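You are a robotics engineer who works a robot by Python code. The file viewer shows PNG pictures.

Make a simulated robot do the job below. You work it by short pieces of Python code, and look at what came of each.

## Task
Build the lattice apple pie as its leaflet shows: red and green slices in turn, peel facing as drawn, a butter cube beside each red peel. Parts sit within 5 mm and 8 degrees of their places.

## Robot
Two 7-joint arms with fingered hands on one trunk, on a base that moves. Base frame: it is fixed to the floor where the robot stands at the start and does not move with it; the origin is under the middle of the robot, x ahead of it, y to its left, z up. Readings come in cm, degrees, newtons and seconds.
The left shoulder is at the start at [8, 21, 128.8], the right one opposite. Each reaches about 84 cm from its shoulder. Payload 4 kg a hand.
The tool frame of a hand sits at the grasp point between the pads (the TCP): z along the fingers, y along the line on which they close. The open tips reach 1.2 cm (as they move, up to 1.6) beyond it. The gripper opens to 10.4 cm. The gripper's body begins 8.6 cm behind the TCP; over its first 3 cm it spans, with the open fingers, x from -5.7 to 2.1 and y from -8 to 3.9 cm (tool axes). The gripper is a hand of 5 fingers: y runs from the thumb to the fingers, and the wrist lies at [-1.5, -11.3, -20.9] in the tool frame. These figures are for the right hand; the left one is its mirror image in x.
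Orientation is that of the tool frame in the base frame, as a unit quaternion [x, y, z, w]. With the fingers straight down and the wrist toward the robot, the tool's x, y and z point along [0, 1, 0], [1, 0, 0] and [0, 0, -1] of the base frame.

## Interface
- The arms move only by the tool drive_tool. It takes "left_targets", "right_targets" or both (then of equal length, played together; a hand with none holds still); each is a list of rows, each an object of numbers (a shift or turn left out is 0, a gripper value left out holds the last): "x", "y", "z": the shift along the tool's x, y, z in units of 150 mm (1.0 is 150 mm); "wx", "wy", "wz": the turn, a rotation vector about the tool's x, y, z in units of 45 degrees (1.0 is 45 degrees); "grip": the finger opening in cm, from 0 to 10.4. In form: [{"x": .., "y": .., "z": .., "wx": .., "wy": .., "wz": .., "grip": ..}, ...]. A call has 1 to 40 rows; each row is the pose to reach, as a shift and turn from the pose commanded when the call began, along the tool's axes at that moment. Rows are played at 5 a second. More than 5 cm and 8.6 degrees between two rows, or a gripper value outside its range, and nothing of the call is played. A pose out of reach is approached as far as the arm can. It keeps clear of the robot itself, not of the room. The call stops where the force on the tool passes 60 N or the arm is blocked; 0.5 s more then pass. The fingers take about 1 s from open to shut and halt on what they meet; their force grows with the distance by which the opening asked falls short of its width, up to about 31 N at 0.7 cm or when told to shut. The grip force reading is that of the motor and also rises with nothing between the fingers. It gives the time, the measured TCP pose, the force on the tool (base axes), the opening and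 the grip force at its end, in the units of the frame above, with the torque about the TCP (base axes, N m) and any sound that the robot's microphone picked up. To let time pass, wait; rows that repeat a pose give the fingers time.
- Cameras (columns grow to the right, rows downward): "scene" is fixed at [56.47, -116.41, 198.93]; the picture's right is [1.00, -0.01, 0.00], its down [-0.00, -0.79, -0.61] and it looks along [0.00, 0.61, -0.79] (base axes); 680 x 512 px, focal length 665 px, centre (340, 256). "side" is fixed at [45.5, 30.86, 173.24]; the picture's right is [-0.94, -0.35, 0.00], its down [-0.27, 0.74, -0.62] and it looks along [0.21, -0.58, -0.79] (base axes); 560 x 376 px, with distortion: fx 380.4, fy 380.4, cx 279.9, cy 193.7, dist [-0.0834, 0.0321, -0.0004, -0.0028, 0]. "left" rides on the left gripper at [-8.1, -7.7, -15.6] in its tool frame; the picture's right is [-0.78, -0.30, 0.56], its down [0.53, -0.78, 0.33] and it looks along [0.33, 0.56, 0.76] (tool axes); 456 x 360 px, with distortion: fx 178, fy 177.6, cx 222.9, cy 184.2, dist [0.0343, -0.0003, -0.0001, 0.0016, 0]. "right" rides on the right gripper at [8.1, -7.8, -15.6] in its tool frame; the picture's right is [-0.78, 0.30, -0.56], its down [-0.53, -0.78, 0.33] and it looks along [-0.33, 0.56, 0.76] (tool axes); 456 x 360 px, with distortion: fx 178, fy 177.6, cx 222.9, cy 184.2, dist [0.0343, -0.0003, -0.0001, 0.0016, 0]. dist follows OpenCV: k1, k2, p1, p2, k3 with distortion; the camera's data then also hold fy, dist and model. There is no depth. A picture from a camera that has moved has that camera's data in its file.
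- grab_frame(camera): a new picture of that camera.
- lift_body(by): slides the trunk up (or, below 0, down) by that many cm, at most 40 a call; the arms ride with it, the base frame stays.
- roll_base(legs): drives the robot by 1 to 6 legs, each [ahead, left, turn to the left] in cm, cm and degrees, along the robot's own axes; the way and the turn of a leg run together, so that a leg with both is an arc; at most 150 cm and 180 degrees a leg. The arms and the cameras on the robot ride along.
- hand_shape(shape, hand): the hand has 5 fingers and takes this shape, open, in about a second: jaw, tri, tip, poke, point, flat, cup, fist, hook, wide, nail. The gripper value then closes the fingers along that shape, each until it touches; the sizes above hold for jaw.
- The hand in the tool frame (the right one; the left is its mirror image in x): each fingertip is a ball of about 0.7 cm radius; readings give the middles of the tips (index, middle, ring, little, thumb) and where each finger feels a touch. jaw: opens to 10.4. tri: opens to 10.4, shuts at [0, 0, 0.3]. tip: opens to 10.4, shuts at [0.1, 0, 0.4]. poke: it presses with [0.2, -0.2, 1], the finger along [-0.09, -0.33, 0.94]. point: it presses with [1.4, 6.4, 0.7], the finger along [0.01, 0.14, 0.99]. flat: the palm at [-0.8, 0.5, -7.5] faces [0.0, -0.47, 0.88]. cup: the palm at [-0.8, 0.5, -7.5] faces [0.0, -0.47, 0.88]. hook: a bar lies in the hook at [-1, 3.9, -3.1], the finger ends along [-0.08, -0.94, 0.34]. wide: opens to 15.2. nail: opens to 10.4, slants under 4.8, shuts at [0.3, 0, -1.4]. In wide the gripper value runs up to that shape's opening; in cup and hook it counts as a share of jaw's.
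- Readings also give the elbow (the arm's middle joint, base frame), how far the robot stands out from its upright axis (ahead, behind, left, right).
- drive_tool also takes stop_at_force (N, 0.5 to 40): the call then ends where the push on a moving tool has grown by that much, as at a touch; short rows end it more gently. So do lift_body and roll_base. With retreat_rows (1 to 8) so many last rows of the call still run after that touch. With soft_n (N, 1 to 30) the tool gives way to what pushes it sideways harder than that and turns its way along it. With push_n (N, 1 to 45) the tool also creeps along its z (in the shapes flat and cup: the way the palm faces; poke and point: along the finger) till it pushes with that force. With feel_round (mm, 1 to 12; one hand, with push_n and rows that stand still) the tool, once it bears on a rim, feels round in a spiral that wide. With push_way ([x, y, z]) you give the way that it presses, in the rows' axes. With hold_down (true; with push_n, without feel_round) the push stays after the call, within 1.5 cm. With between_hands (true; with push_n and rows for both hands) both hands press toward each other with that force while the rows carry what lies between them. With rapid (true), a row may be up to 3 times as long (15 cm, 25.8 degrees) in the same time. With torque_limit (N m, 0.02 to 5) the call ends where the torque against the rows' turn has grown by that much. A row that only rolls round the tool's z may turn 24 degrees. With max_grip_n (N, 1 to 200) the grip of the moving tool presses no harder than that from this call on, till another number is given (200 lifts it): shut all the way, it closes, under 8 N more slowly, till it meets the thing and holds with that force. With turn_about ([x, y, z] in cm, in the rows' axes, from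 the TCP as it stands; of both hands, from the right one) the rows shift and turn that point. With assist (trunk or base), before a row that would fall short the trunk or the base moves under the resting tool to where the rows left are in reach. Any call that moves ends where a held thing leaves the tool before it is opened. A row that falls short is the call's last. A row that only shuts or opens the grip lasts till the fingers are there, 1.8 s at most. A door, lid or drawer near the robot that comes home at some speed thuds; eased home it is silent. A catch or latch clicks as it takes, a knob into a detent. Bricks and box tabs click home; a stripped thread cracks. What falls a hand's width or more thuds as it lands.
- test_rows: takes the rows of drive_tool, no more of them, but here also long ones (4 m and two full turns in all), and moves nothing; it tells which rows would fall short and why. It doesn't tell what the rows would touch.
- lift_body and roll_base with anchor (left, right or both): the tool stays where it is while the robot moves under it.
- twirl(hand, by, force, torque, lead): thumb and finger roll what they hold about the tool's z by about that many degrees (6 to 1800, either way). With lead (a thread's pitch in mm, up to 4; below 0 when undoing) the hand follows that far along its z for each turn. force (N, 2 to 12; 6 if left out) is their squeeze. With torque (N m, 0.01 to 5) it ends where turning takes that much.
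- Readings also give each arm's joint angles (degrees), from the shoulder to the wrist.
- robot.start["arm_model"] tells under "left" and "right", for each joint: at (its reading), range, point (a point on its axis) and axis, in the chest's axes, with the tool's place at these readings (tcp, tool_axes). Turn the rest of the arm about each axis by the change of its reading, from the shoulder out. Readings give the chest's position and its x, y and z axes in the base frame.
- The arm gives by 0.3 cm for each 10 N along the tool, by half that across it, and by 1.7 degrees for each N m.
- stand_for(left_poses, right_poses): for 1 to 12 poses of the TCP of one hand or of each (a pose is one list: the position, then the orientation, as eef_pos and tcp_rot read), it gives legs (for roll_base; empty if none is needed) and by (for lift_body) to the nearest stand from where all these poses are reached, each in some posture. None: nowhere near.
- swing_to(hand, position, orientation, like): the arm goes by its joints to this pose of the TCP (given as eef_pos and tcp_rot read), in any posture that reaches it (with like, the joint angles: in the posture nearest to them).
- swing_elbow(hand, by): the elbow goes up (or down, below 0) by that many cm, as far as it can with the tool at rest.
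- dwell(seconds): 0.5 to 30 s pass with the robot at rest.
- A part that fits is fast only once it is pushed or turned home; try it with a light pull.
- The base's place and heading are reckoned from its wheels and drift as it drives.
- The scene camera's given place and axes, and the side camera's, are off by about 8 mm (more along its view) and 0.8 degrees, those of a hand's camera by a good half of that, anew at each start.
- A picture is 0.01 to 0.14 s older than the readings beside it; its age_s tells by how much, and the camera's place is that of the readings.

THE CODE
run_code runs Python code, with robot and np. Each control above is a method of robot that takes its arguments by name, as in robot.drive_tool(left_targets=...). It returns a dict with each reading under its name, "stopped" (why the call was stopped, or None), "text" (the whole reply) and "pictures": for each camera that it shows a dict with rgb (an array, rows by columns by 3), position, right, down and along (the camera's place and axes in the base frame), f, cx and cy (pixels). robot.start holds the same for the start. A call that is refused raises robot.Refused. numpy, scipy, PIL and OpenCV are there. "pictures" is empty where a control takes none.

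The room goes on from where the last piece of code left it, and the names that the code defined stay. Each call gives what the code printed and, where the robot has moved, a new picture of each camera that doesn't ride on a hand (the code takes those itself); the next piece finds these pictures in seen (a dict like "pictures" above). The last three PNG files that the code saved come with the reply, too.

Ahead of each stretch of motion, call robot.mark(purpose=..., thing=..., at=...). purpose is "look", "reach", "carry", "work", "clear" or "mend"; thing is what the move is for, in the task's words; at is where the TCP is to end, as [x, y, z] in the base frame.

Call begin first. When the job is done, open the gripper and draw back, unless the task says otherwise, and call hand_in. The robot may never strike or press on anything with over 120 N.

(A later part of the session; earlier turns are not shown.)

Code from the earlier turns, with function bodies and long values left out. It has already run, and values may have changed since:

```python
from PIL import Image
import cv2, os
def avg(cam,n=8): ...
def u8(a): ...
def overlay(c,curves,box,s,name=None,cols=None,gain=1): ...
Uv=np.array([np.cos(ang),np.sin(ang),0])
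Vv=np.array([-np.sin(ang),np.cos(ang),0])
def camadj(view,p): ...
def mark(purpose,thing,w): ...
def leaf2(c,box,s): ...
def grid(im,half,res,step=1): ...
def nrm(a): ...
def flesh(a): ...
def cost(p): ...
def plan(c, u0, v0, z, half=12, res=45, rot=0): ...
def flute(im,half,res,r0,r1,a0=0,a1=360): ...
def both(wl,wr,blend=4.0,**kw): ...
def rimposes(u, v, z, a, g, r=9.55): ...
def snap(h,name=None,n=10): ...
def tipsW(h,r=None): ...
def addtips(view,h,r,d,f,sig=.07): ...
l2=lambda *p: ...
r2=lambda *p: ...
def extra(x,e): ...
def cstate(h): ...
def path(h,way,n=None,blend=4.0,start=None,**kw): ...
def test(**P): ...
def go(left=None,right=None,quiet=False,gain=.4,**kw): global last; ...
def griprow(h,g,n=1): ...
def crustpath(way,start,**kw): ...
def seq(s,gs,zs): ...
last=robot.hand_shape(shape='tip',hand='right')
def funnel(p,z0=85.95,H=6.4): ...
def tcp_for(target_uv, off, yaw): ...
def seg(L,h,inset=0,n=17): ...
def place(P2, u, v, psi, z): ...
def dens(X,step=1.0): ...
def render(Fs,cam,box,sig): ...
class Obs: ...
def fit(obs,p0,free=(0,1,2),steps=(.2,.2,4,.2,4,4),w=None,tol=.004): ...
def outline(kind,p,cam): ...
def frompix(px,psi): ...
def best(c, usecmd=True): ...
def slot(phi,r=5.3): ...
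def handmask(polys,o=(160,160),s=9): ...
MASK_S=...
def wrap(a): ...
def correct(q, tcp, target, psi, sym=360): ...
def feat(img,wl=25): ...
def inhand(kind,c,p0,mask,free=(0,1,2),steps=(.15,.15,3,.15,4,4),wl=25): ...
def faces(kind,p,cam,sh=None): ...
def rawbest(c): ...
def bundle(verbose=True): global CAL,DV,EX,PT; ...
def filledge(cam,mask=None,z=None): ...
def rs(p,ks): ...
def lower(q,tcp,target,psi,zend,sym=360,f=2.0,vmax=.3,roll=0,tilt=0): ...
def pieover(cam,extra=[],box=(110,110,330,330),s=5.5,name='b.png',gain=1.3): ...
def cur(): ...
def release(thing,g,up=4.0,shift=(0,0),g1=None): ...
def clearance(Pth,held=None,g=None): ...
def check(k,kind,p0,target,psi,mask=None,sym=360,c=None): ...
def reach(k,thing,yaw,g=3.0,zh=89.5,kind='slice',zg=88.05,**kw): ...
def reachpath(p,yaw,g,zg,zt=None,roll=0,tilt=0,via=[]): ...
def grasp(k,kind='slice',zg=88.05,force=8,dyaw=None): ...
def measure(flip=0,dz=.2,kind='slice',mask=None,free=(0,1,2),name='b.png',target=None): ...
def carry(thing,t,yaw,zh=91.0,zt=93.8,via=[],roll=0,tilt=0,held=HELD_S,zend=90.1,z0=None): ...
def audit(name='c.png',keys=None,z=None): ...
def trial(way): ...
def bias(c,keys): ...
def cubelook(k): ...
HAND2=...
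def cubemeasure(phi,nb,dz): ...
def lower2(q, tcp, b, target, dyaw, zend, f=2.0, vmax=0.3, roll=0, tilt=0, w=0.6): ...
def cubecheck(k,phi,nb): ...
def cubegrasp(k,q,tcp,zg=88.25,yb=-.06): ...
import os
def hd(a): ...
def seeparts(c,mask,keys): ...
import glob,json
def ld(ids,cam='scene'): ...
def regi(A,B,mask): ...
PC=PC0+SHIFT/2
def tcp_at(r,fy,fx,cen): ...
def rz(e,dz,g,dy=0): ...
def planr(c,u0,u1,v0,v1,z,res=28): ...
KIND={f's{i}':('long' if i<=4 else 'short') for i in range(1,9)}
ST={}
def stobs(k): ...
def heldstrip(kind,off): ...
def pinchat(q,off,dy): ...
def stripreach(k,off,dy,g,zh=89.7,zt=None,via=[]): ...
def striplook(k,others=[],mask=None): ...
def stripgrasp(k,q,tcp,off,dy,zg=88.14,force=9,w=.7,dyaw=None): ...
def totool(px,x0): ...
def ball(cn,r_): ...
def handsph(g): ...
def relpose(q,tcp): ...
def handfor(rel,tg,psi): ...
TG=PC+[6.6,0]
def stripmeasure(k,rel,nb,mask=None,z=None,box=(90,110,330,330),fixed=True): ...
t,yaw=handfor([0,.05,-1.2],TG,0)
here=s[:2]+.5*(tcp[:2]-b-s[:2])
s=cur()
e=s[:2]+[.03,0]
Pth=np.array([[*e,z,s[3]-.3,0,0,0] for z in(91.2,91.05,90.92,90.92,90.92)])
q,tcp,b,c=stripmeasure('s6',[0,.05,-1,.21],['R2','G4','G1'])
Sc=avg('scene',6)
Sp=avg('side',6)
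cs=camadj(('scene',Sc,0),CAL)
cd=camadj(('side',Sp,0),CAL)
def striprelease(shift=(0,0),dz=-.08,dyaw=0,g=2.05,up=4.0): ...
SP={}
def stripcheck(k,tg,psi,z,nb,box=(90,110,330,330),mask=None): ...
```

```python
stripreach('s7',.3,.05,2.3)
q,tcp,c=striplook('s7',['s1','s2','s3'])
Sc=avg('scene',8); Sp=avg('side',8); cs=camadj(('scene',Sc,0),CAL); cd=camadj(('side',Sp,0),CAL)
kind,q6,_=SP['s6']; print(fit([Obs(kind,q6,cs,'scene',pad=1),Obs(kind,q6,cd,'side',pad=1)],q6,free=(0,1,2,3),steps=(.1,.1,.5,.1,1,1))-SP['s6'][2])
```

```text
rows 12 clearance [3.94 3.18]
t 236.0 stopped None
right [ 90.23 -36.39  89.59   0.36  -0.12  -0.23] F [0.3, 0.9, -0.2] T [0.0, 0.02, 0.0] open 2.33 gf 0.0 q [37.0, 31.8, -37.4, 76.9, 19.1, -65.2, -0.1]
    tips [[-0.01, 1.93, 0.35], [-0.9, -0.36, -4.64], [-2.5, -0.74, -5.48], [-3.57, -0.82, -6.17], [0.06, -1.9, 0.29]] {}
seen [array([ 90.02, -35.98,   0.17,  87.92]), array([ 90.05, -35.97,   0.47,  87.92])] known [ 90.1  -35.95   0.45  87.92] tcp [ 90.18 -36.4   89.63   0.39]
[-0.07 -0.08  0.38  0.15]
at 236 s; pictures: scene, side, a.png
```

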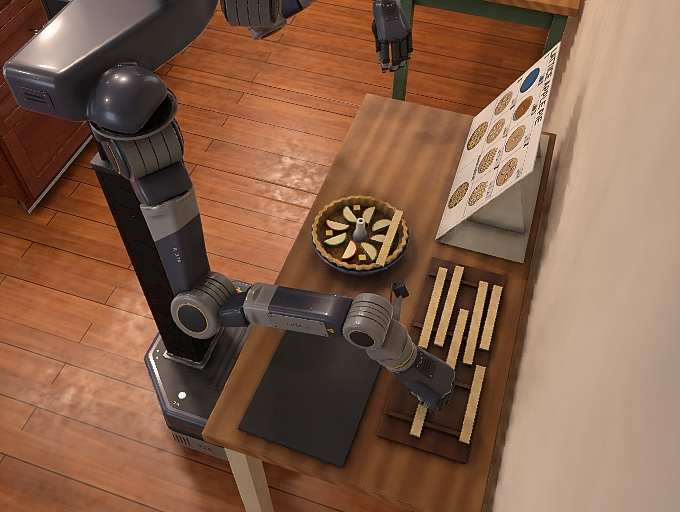

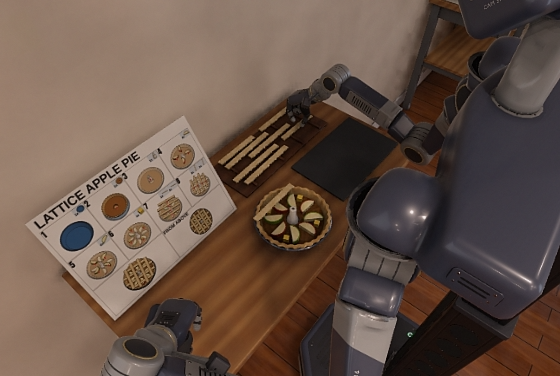

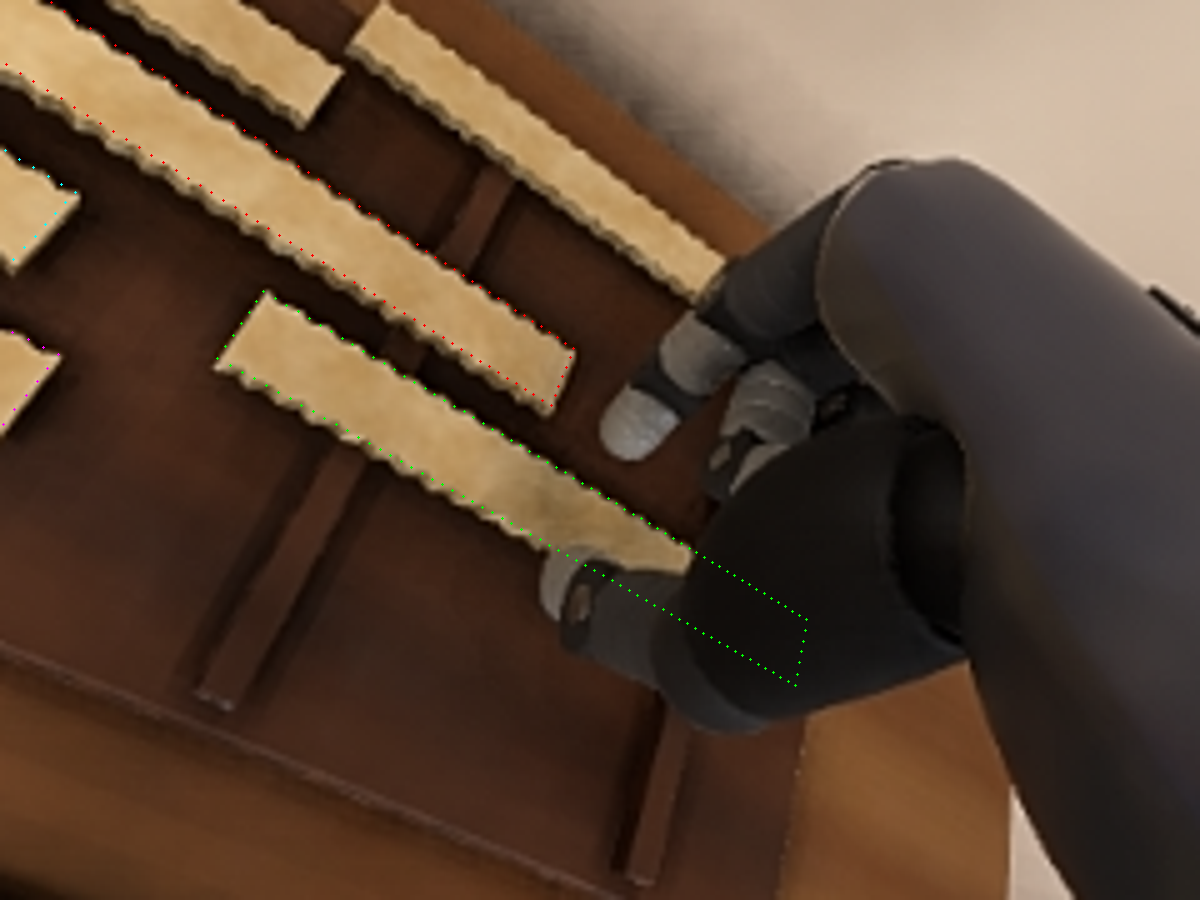

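```python
r=stripgrasp('s7',q,tcp,.3,.03,force=5)
c=snap('right',n=8); q,tcp,cam=inhand('short',c,ST['s7'],MASK_S,wl=None,steps=(.1,.1,.5,.1,1,1)); REL=relpose(q,tcp); print(q,tcp,REL)
assert last['right_touch' ][0] is not None if 'right_touch' in last else True
TG=PC+[-6.6,0]; t,yaw=handfor([REL[0],REL[1],.5*REL[2]],TG,0)
carry('pastry strip',t,yaw,zt=95.8,z0=95.3,zh=91.8,held=heldstrip('short',REL[0]),zend=91.2)
q,tcp,b,c=stripmeasure('s7',REL,['R2','G4','G1']); print('error',(q[:2]-b-TG).round(2),q[2])
```

```text
move [-0.14  0.11 -1.5  -0.04  0.05  0.09]
t 238.0 stopped None
right [ 89.88 -36.34  88.15   0.27  -0.12  -0.23] F [-0.2, 1.0, 0.6] T [-0.03, -0.01, -0.05] open 1.54 gf 5.2 q [37.3, 30.1, -37.5, 76.1, 18.4, -63.1, -0.8]
    tips [[-0.01, 1.35, 0.46], [-0.8, -0.42, -5.11], [-2.5, -0.72, -6.0], [-3.58, -0.85, -6.61], [-0.03, -1.44, 0.26]] {'right_touch': [[0.04, 0.9, 0.34], None, None, None, [-0.03, -0.81, 0.3]]}
[ 89.96 -35.92   1.09  87.92] [ 89.83 -36.28  88.22   0.27] [0.36 0.13 0.82 0.3 ]
rows 15 clearance [1.32 0.5 ]
t 241.4 stopped None
right [60.73 -4.9  91.8  -0.37 -0.03 -0.16] F [-0.5, -0.4, 0.1] T [0.05, -0.02, 0.0] open 1.54 gf 5.0 q [4.3, 2.0, -70.9, 113.5, -32.0, -96.9, 58.3]
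    tips [[-0.01, 1.35, 0.46], [-0.86, -0.25, -5.76], [-2.45, -0.53, -6.38], [-3.72, -0.58, -6.91], [-0.03, -1.44, 0.26]] {'right_touch': [[0.0, 0.94, 0.41], None, None, None, [0.05, -0.79, 0.28]]}
strip [60.87 -4.57  1.2  91.56] tcp [60.73 -4.94 91.86 -0.36] cmd [60.76 -4.96 91.8  -0.39 -0.01 -0.06] rel [0.36 0.13 1.56 0.3 ]
bias mm [[0.8, 0.0], [1.6, -0.7], [-0.7, 1.0]]
error [-0.12  0.06] 1.1979548708831977
at 241 s; pictures: scene, side, b.png
```

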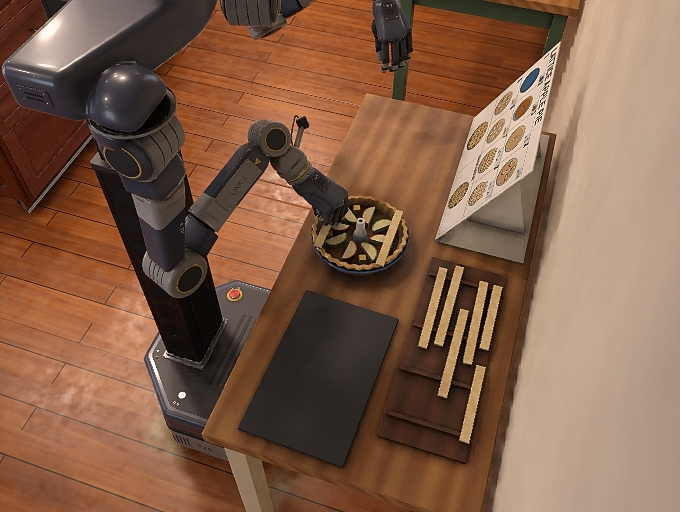

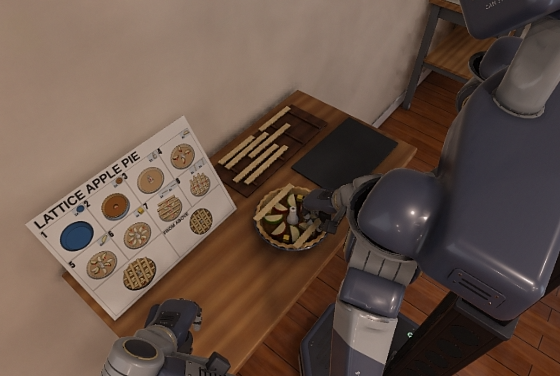

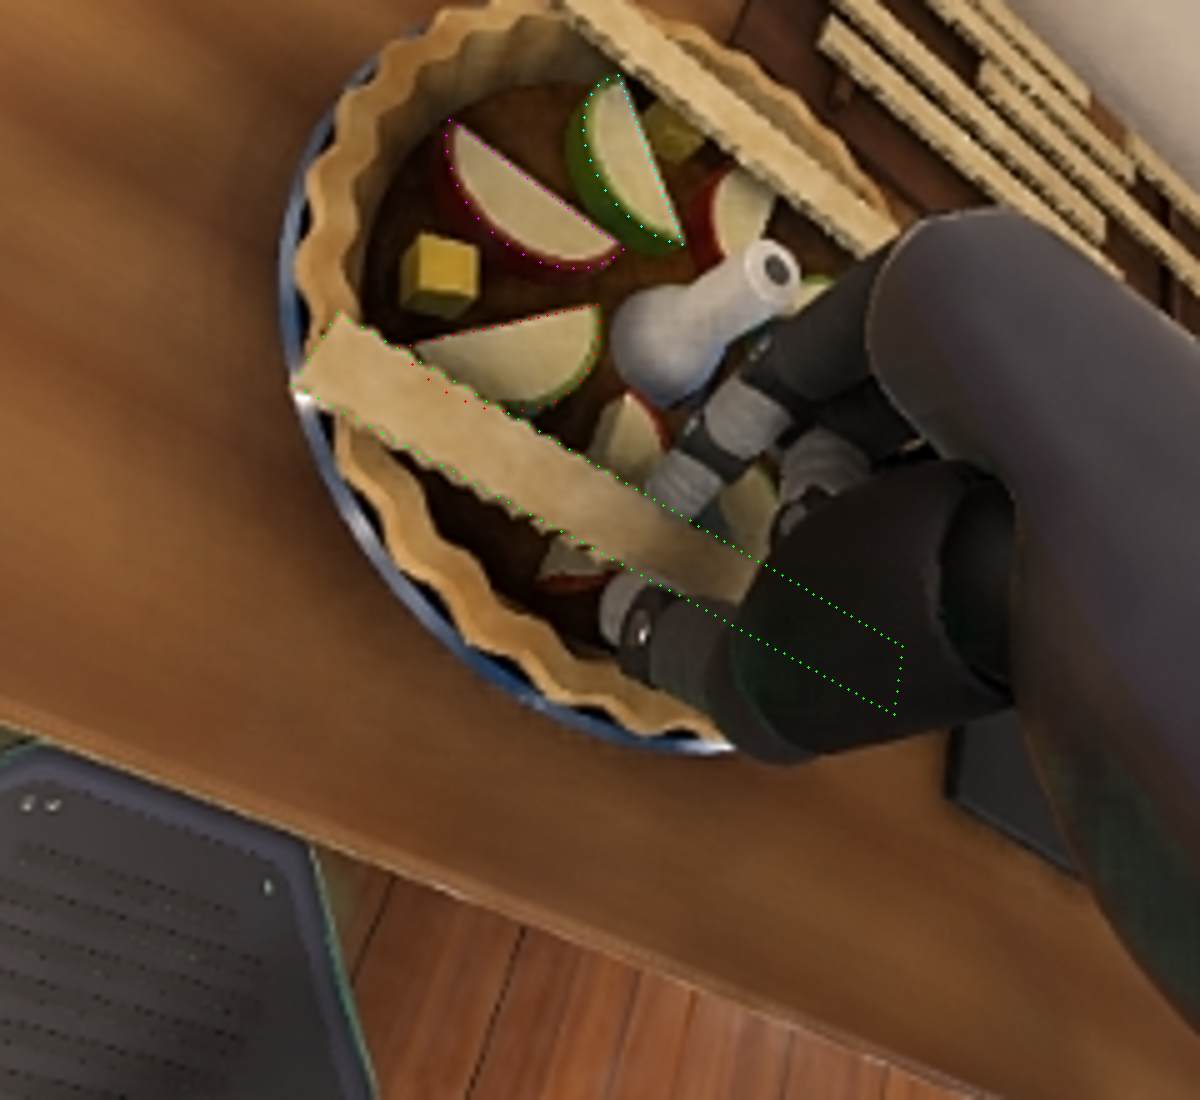

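```python
def striplower(err,dyaw,zend,f=2.2,w=.8):
    s=cur(); e=s[:2]-w*np.array(err); n=max(2,int(np.ceil((s[2]-zend)/.22))); zs=np.linspace(s[2],zend,n+1)[1:]; k=np.minimum(1,np.arange(1,n+1)/max(1,min(2,n-1)))
    Pth=np.array([[*(s[:2]+(e-s[:2])*a),z,s[3]+dyaw*a,0,0,0] for a,z in zip(k,zs)]); Pth=np.vstack([Pth,Pth[-1:]])
    return go(right=Pth,stop_at_force=f)
r=striplower(q[:2]-b-TG,-.8,91.2)
q,tcp,b,c=stripmeasure('s7',REL,['R2','G4','G1'],z=91.05); print('error',(q[:2]-b-TG).round(2),q[2])
```

```text
t 242.3 stopped None
right [60.98 -4.97 91.33 -1.29  0.04 -0.25] F [0.8, -1.0, 0.0] T [0.0, 0.01, 0.01] open 1.54 gf 5.1 q [4.4, 1.7, -70.6, 112.5, -32.4, -96.3, 59.2]
    tips [[-0.01, 1.35, 0.46], [-0.86, -0.25, -5.76], [-2.45, -0.53, -6.38], [-3.72, -0.58, -6.91], [-0.03, -1.44, 0.26]] {'right_touch': [[0.05, 0.94, 0.38], None, None, None, [-0.01, -0.75, 0.38]]}
strip [61.11 -4.61 -0.34 91.05] tcp [60.93 -4.97 91.41 -1.33] cmd [60.91 -4.99 91.25 -1.23  0.02 -0.1 ] rel [0.36 0.18 0.99 0.36]
bias mm [[1.2, 0.4], [1.9, -0.5], [-0.1, 0.8]]
error [ 0.08 -0.02] -0.3415214639463383
at 242 s; pictures: scene, side, b.png
```

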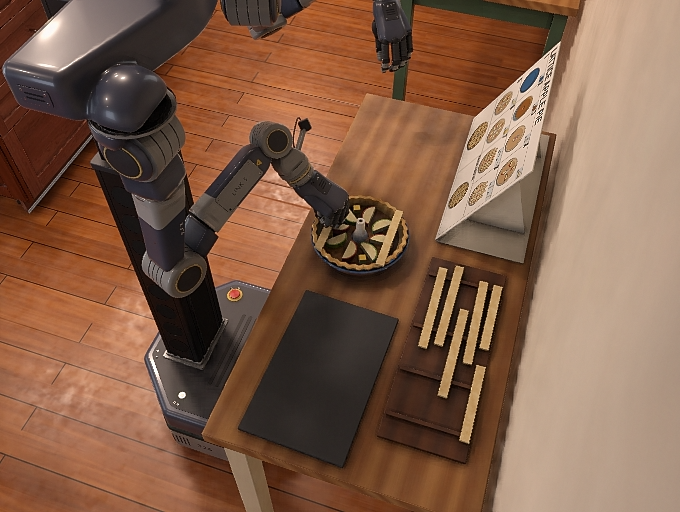

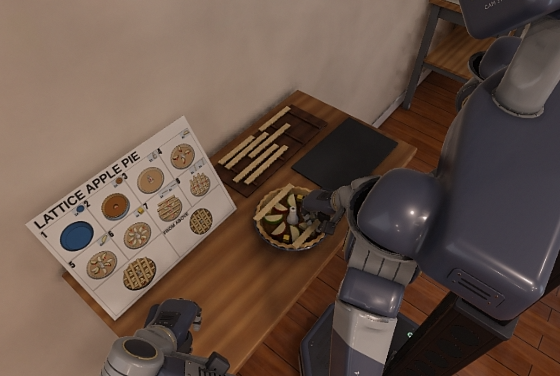

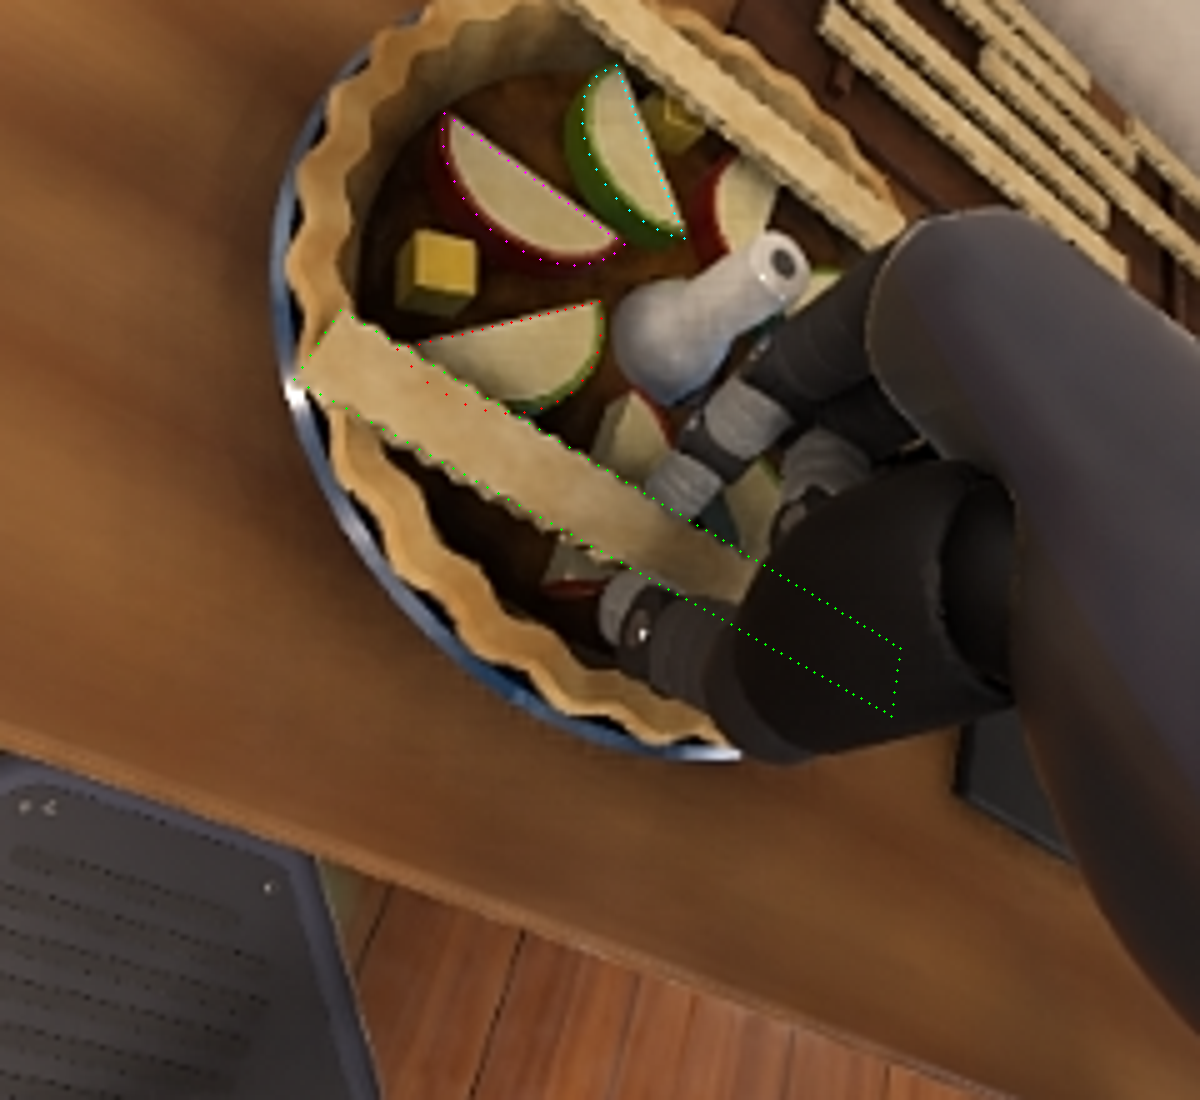

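```python
c_contact=c
r=striprelease(shift=(-.04,0),dz=-.03,g=1.95,up=4.2)
c=stripcheck('s7',TG,0,91.05,['R2','G4','R4'])
fs=sorted([f for f in os.listdir('pics') if f.endswith('.json')],key=lambda f:int(f.split('_')[0]))[-75:]
print([(f[:-5],json.load(open('pics/'+f))['position'][2]) for f in fs])
```

```text
t 244.5 stopped None
right [60.75 -5.07 95.47 -1.45 -0.2   0.28] F [0.2, -0.2, 0.2] T [-0.02, -0.02, 0.02] open 1.83 gf 0.0 q [-2.3, 11.9, -69.2, 117.4, -25.5, -108.1, 62.8]
    tips [[0.16, 1.7, 0.39], [-0.9, -0.38, -4.87], [-2.46, -0.77, -5.58], [-3.71, -0.83, -6.26], [0.01, -1.79, 0.33]] {}
bias mm [[1.1, -0.1], [1.7, -1.0], [-7.2, -5.6]]
s7 error mm [-1.1  2.5] deg -2.6
[('1247_scene', 198.93), ('1249_right', 110.61), ('1250_right', 110.61), ('1251_right', 110.61), ('1252_right', 110.61), ('1253_right', 110.61), ('1254_right', 110.61), ('1255_right', 110.61), ('1256_right', 110.61), ('1257_side', 173.24), ('1257_scene', 198.93), ('1260_right', 105.27), ('1261_right', 105.27), ('1262_right', 105.27), ('1263_right', 105.27), ('1264_right', 105.27), ('1265_right', 105.27), ('1266_right', 105.27), ('1267_right', 105.27), ('1268_right', 105.27), ('1269_right', 105.27), ('1270_scene', 198.93), ('1271_scene', 198.93), ('1272_scene', 198.93), ('1273_scene', 198.93), ('1274_scene', 198.93), ('1275_scene', 198.93), ('1276_scene', 198.93), ('1277_scene', 198.93), ('1278_side', 173.24), ('1279_side', 173.24), ('1280_side', 173.24), ('1281_side', 173.24), ('1282_side', 173.24), ('1283_side', 173.24), ('1284_side', 173.24), ('1285_side', 173.24), ('1286_side', 173.24), ('1286_scene', 198.93), ('1288_right', 103.89), ('1289_right', 103.89), ('1290_right', 103.89), ('1291_right', 103.89), ('1292_right', 103.89), ('1293_right', 103.89), ('1294_right', 103.89), ('1295_right', 103.89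), ('1298_right', 107.53), ('1299_right', 107.53), ('1300_right', 107.53), ('1301_right', 107.53), ('1302_right', 107.53), ('1303_right', 107.53), ('1304_right', 107.53), ('1305_right', 107.53), ('1306_side', 173.24), ('1306_scene', 198.93), ('1308_right', 107.11), ('1309_right', 107.11), ('1310_right', 107.11), ('1311_right', 107.11), ('1312_right', 107.11), ('1313_right', 107.11), ('1314_right', 107.11), ('1315_right', 107.11), ('1316_side', 173.24), ('1316_scene', 198.93), ('1318_right', 111.1), ('1319_right', 111.1), ('1320_right', 111.1), ('1321_right', 111.1), ('1322_right', 111.1), ('1323_right', 111.1), ('1324_right', 111.1), ('1325_right', 111.1)]
at 245 s; pictures: scene, side, b.png
```

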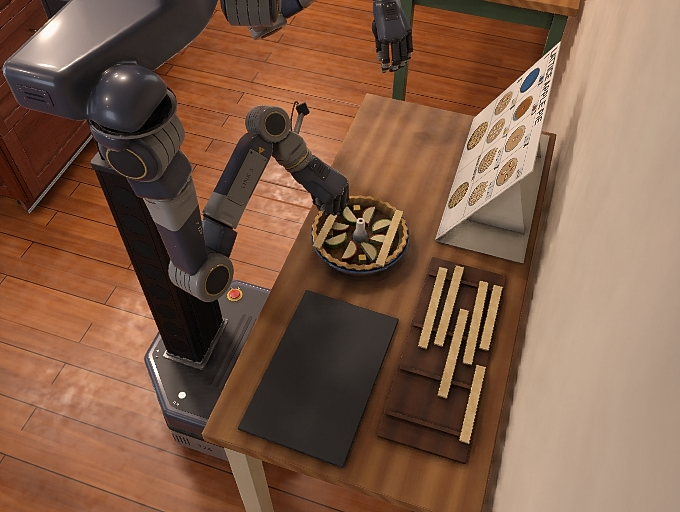

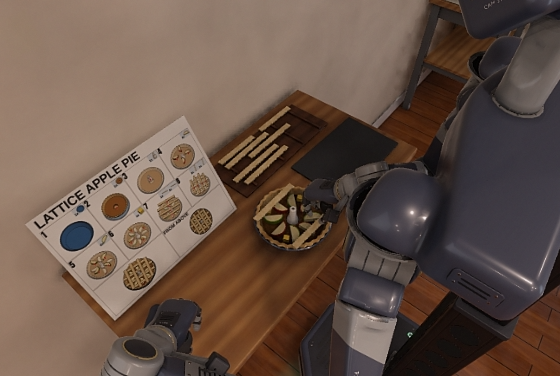

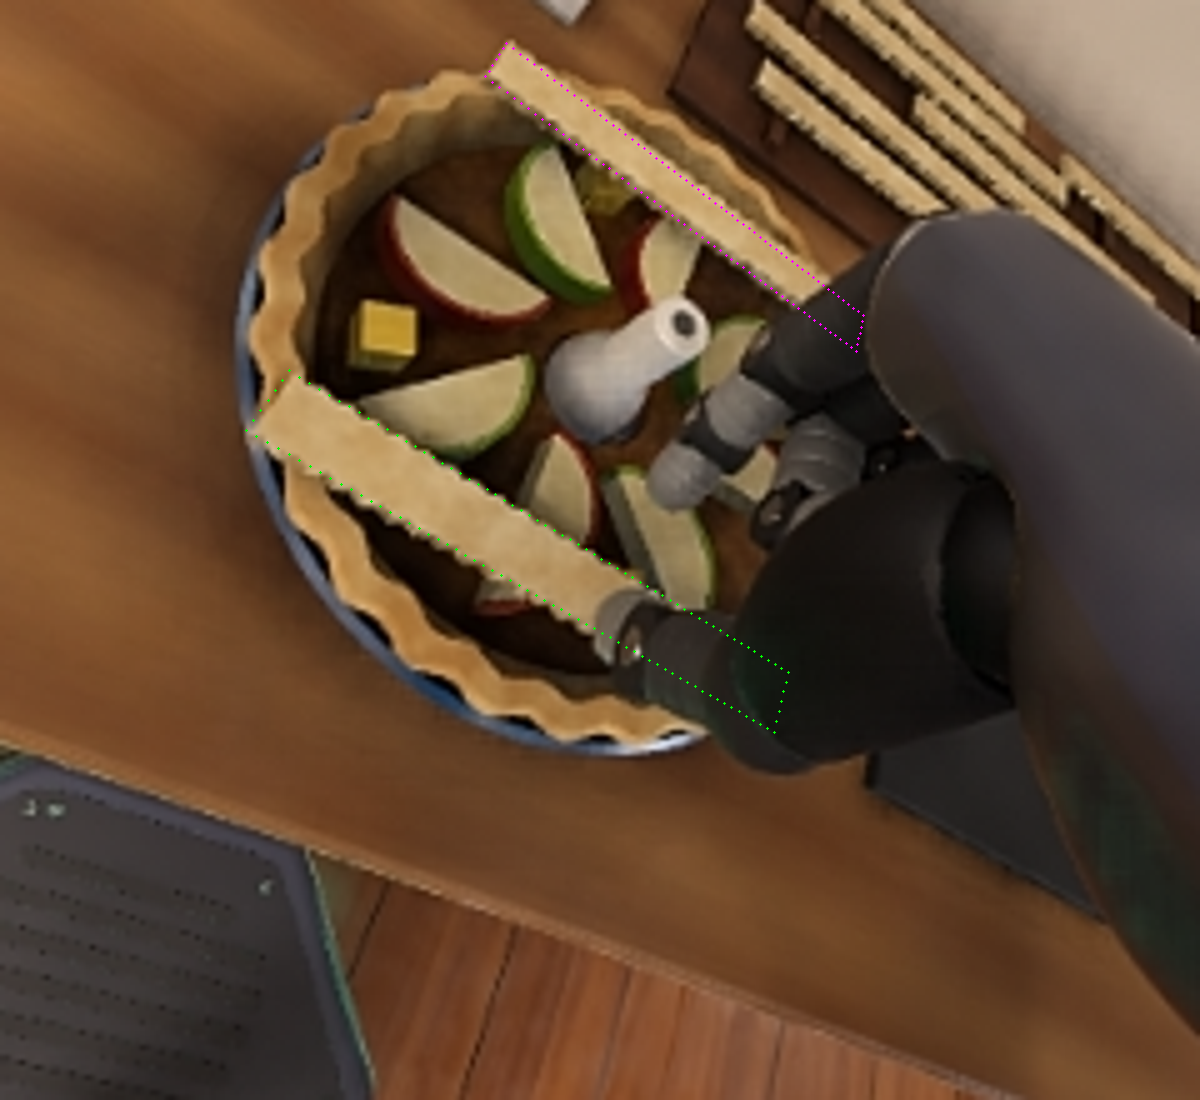

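```python
Sc=avg('scene',10); Sp=avg('side',10); cs=camadj(('scene',Sc,0),CAL); cd=camadj(('side',Sp,0),CAL)
def lattice(z=91.05,name='c.png',res=32):
    ims=[]
    for cam_,g_ in((cs,1.1),(cd,1.5)):
        im=u8(plan(cam_,*PC,z,11.5,res)*g_)
        for k,(kind,q_,tg) in SP.items():
            X=outline(kind,tg,cam_); P2=np.stack([11.5-(X@Vv-PC[1]),11.5-(X@Uv-PC[0])],1)*res
            for p_ in P2: cv2.circle(im,(int(p_[0]),int(p_[1])),1,(0,0,255),-1)
        ims.append(im)
    Image.fromarray(np.hstack(ims)).save(name)
lattice(91.1)
for k in SP:
    kind,q_,tg=SP[k]
    for cam_,ck in((cs,'scene'),(cd,'side')): print(k,ck,(fit([Obs(kind,q_,cam_,ck,pad=1)],np.r_[q_[:3],91.1],steps=(.1,.1,.5,.1,1,1))-tg).round(2))
A1=ld([1306]); A2=ld([1316]); B1=ld([1306],'side'); B2=ld([1316],'side')
def pl(cam_,img,z): return u8(planr(dict(cam_,rgbf=img),57,65,-15,6,z,res=45)*1.6)
Image.fromarray(np.vstack([pl(cs,A1,91.56),pl(cs,A2,91.1),pl(cs,Sc['rgbf'],91.1)])).save('a.png')
Image.fromarray(np.vstack([pl(cd,B1,91.56),pl(cd,B2,91.1),pl(cd,Sp['rgbf'],91.1)])).save('b.png')
```

```text
s6 scene [-0.08 -0.03  0.4   0.1 ]
s6 side [ 0.07 -0.15  0.4   0.1 ]
s7 scene [-0.05  0.23 -3.1   0.05]
s7 side [-0.07  0.06 -1.81  0.05]
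at 245 s; pictures: c.png, a.png, b.png
```

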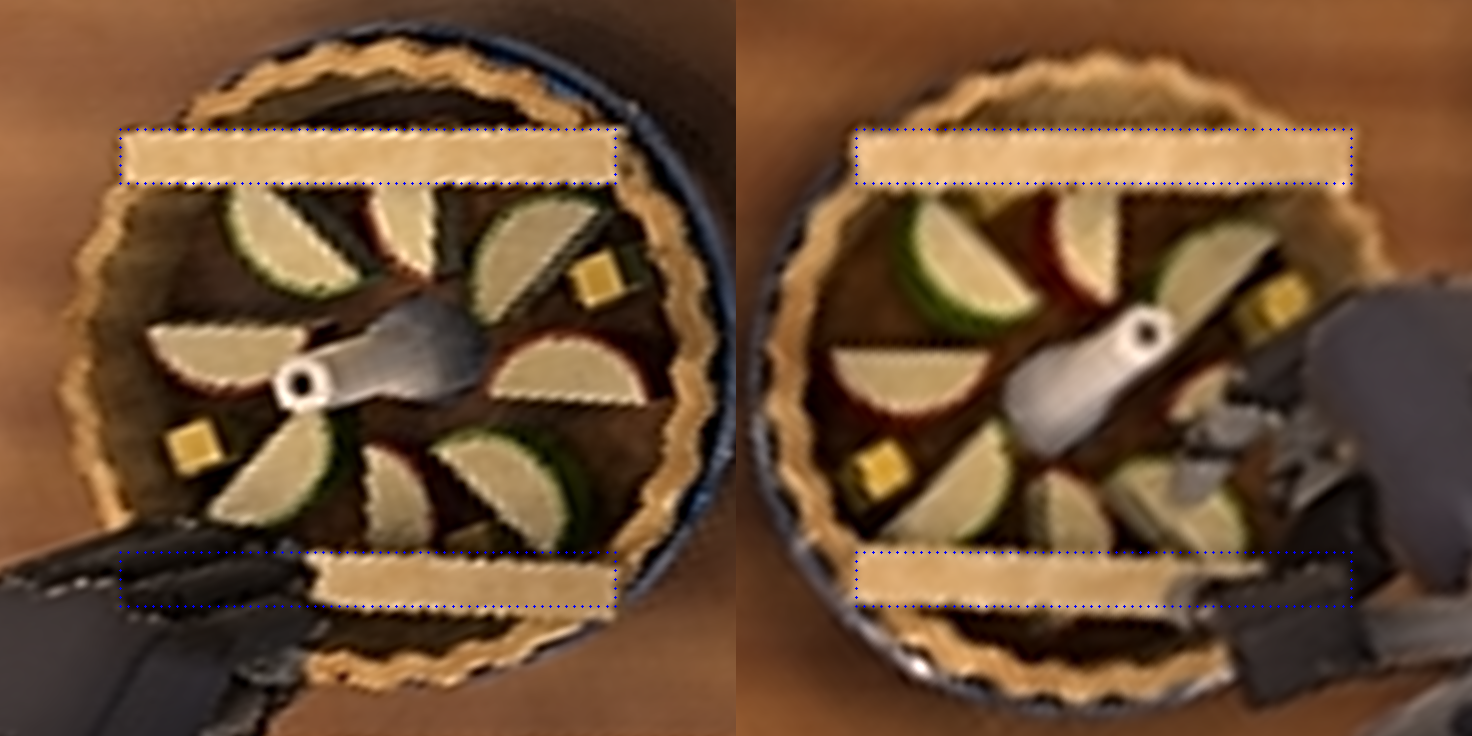

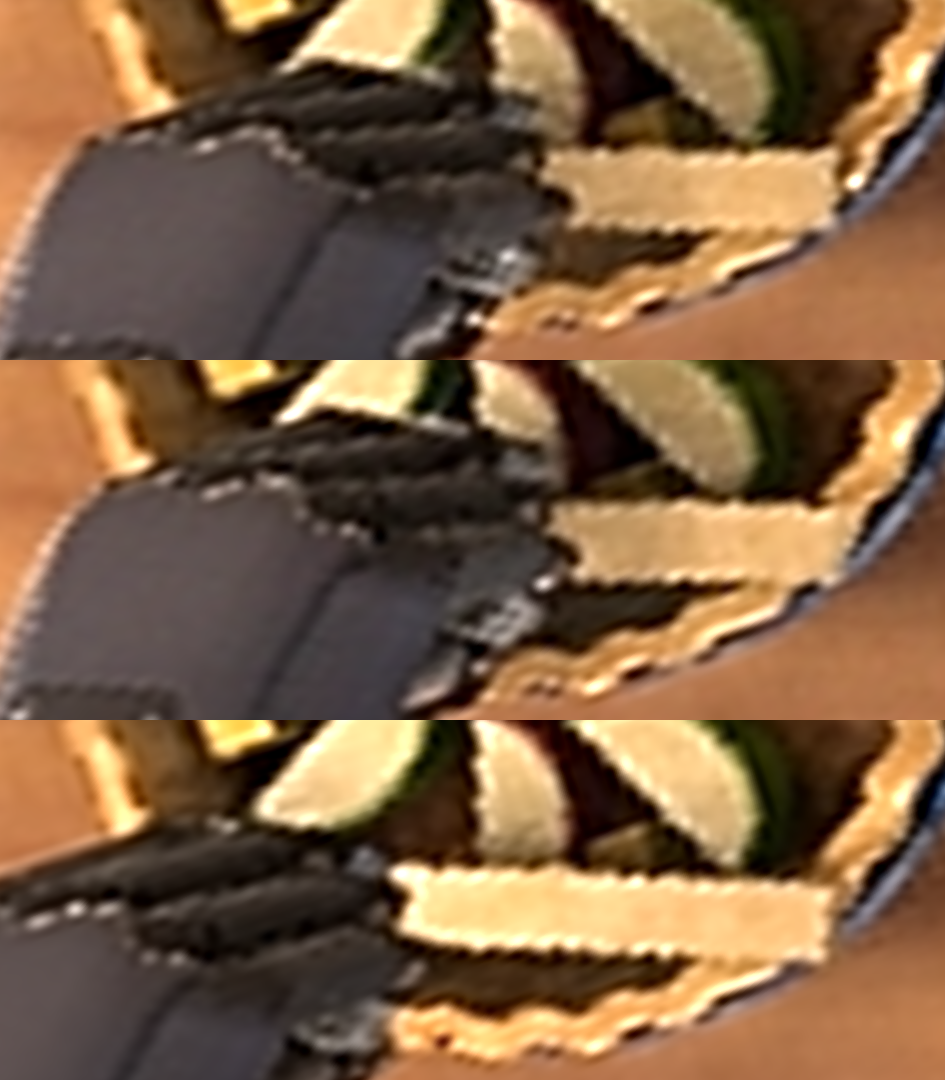

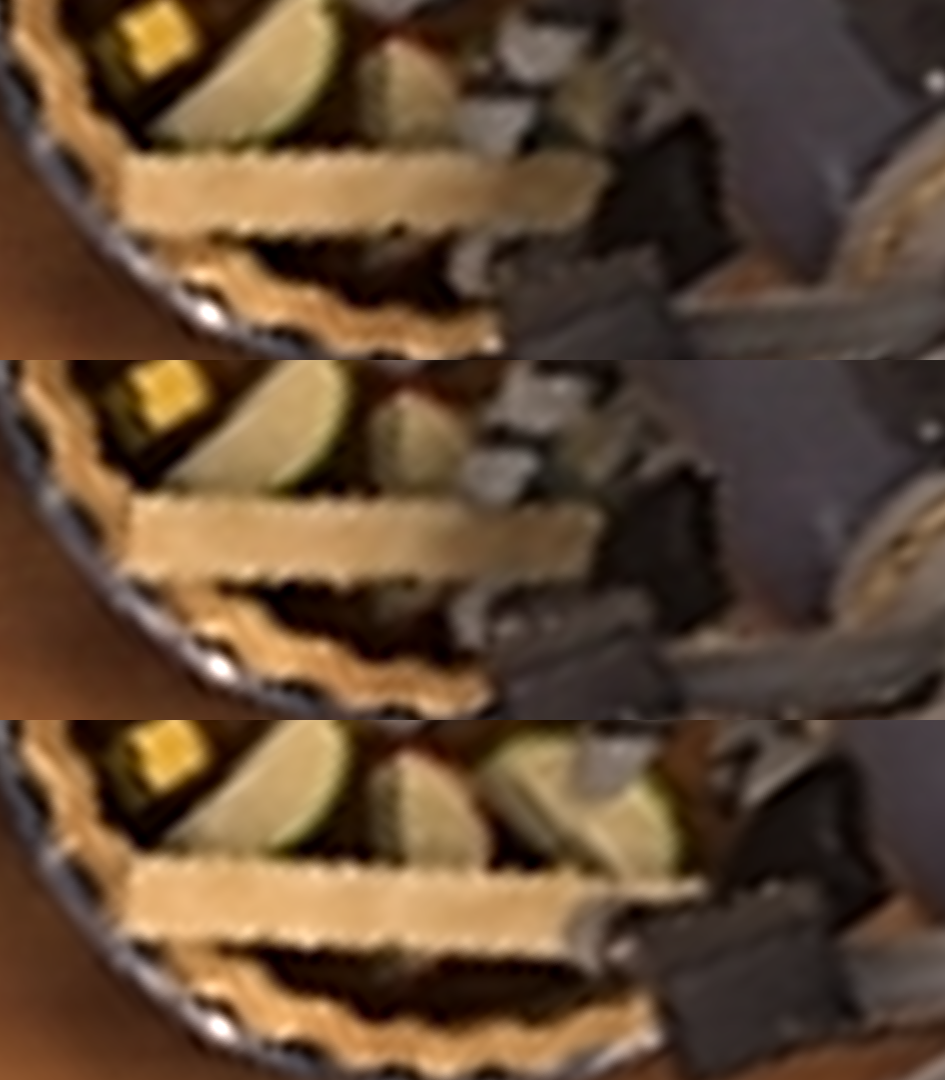

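```python
SP['s7']=('short',np.r_[TG+[-.08,.12],-2.4,91.05],SP['s7'][2])
ST['s3'][:3]=[92.9,-25.08,.55]
print([k for k in last if k!='text'])
stripreach('s3',2.55,.03,2.3,zt=96.3,via=[[68,-13,96.3,0,0,0,2.3]])
q,tcp,c=striplook('s3',['s1','s2','s4','s5','s8'])
```

```text
['stopped', 't', 'left_eef_pos', 'left_tcp_rot', 'left_force', 'left_ft_torque', 'left_opening', 'left_gripper_force', 'left_shape', 'left_fingertips', 'left_joint angles', 'left_elbow', 'right_eef_pos', 'right_tcp_rot', 'right_force', 'right_ft_torque', 'right_opening', 'right_gripper_force', 'right_shape', 'right_fingertips', 'right_joint angles', 'right_elbow', "right joints allow a turn about the tool's z of", 'trunk travel left (down, up)', 'robot x, y, heading', 'stands out', 'chest position', 'chest axes', 'pictures']
rows 13 clearance [2.92 4.26]
t 247.7 stopped None
right [ 92.78 -27.75  89.79   0.36  -0.07   0.09] F [0.0, 0.3, 0.6] T [0.02, 0.01, 0.01] open 2.12 gf 0.1 q [27.0, 37.0, -44.4, 72.5, 15.2, -64.0, 16.8]
    tips [[-0.01, 1.82, 0.38], [-0.79, -0.38, -4.7], [-2.5, -0.82, -5.51], [-3.59, -0.84, -6.24], [0.02, -2.01, 0.25]] {}
seen [array([ 92.79, -25.11,   0.37,  87.92]), array([ 92.81, -25.1 ,   0.43,  87.92])] known [ 92.9  -25.08   0.55  87.92] tcp [ 92.76 -27.62  89.77   0.36]
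at 248 s; pictures: scene, side, a.png
```

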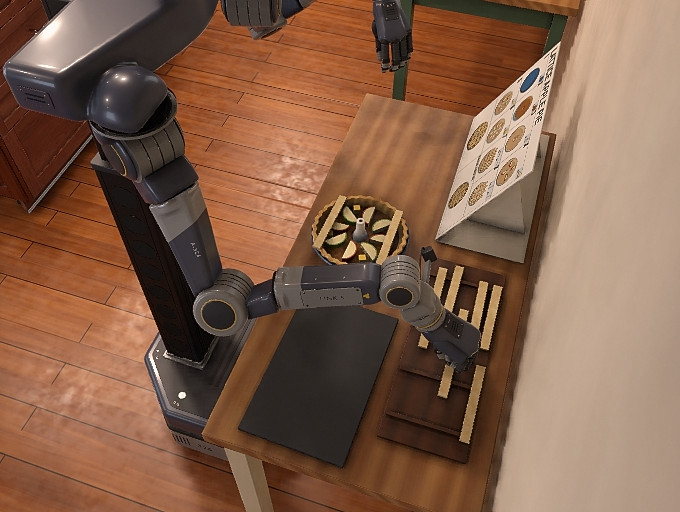

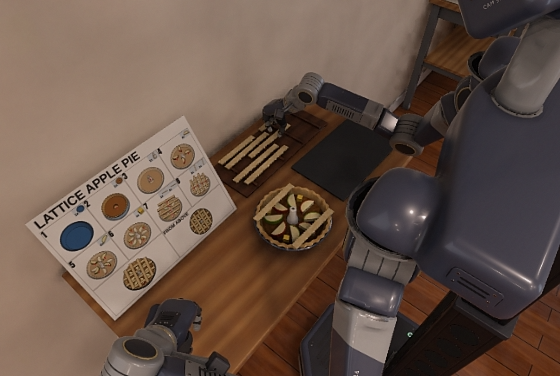

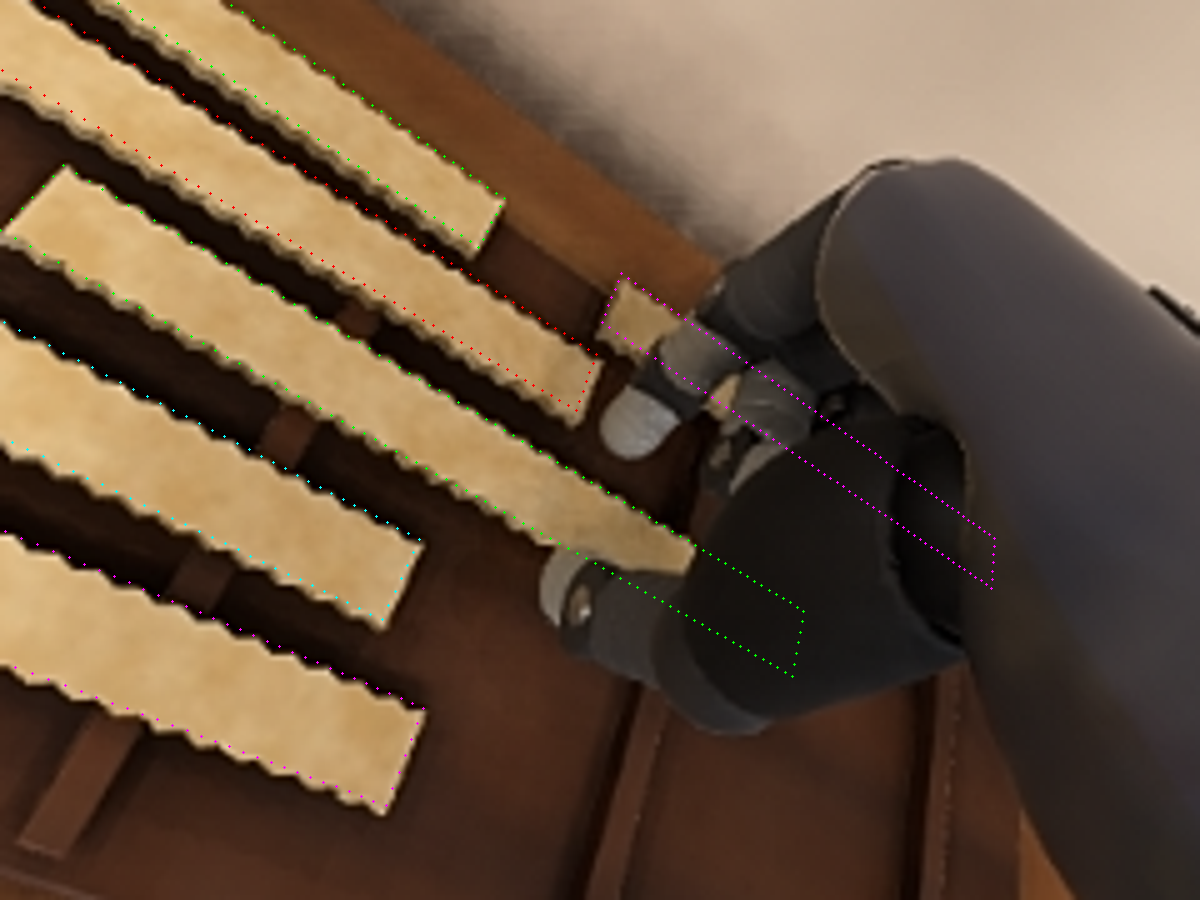

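```python
r=stripgrasp('s3',q,tcp,2.6,.03,force=8,zg=88.12)
c0=snap('right',n=6); q,tcp,cam=inhand('long',c0,ST['s3'],MASK_S,wl=None,steps=(.1,.1,.5,.1,1,1)); REL=relpose(q,tcp); print(q,tcp,REL)
s=cur(); TG=PC+[2.4,0]
mark('carry','pastry strip',[TG[0],TG[1]-2.6,91.3])
r=go(right=np.array([rz(s,.5,0),rz(s,1.4,0),rz(s,2.0,0)]))
FR=[]
for cam_ in('right','scene','side','right','right','right'):
    g_=robot.grab_frame(camera=cam_); FR.append((cam_,g_.get('t'),g_['pictures'][cam_]))
print([(a,b_) for a,b_,_ in FR])
def crop(im,box=(90,110,330,290),s=2.5): return cv2.resize(u8(im[box[1]:box[3],box[0]:box[2]].astype(np.float32)*1.2),None,fx=s,fy=s,interpolation=cv2.INTER_CUBIC)
Image.fromarray(np.vstack([np.hstack([crop(c0['rgb']),crop(FR[0][2]['rgb'])]),np.hstack([crop(FR[3][2]['rgb']),crop(FR[5][2]['rgb'])])])).save('a.png')
```

```text
move [ 0.03 -0.06 -1.64  0.04  0.03 -0.04]
t 249.6 stopped None
right [ 92.98 -27.74  88.18   0.36  -0.07   0.09] F [0.3, -0.5, 0.2] T [-0.02, -0.02, 0.01] open 1.25 gf 7.9 q [26.7, 36.1, -44.5, 70.3, 14.7, -61.2, 16.5]
    tips [[0.09, 1.34, 0.41], [-0.77, -0.24, -5.19], [-2.52, -0.69, -6.01], [-3.64, -0.82, -6.52], [-0.01, -1.42, 0.35]] {'right_touch': [[0.12, 0.87, 0.4], None, None, None, [0.04, -0.87, 0.33]]}
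[ 92.91 -25.08   1.8   87.92] [ 92.94 -27.68  88.14   0.35] [ 2.6  -0.01  1.45  0.22]
t 250.7 stopped None
right [ 92.92 -27.79  90.08   0.36  -0.07   0.09] F [0.4, -0.2, 0.2] T [-0.03, -0.01, 0.0] open 1.24 gf 7.9 q [26.8, 37.1, -43.9, 72.7, 15.2, -64.5, 16.5]
    tips [[0.09, 1.34, 0.41], [-0.88, -0.21, -5.8], [-2.48, -0.48, -6.54], [-3.68, -0.51, -7.04], [-0.01, -1.42, 0.35]] {'right_touch': [[0.07, 0.85, 0.38], None, None, None, [0.08, -0.91, 0.29]]}
[('right', None), ('scene', None), ('side', None), ('right', None), ('right', None), ('right', None)]
at 251 s; pictures: scene, side, a.png
```

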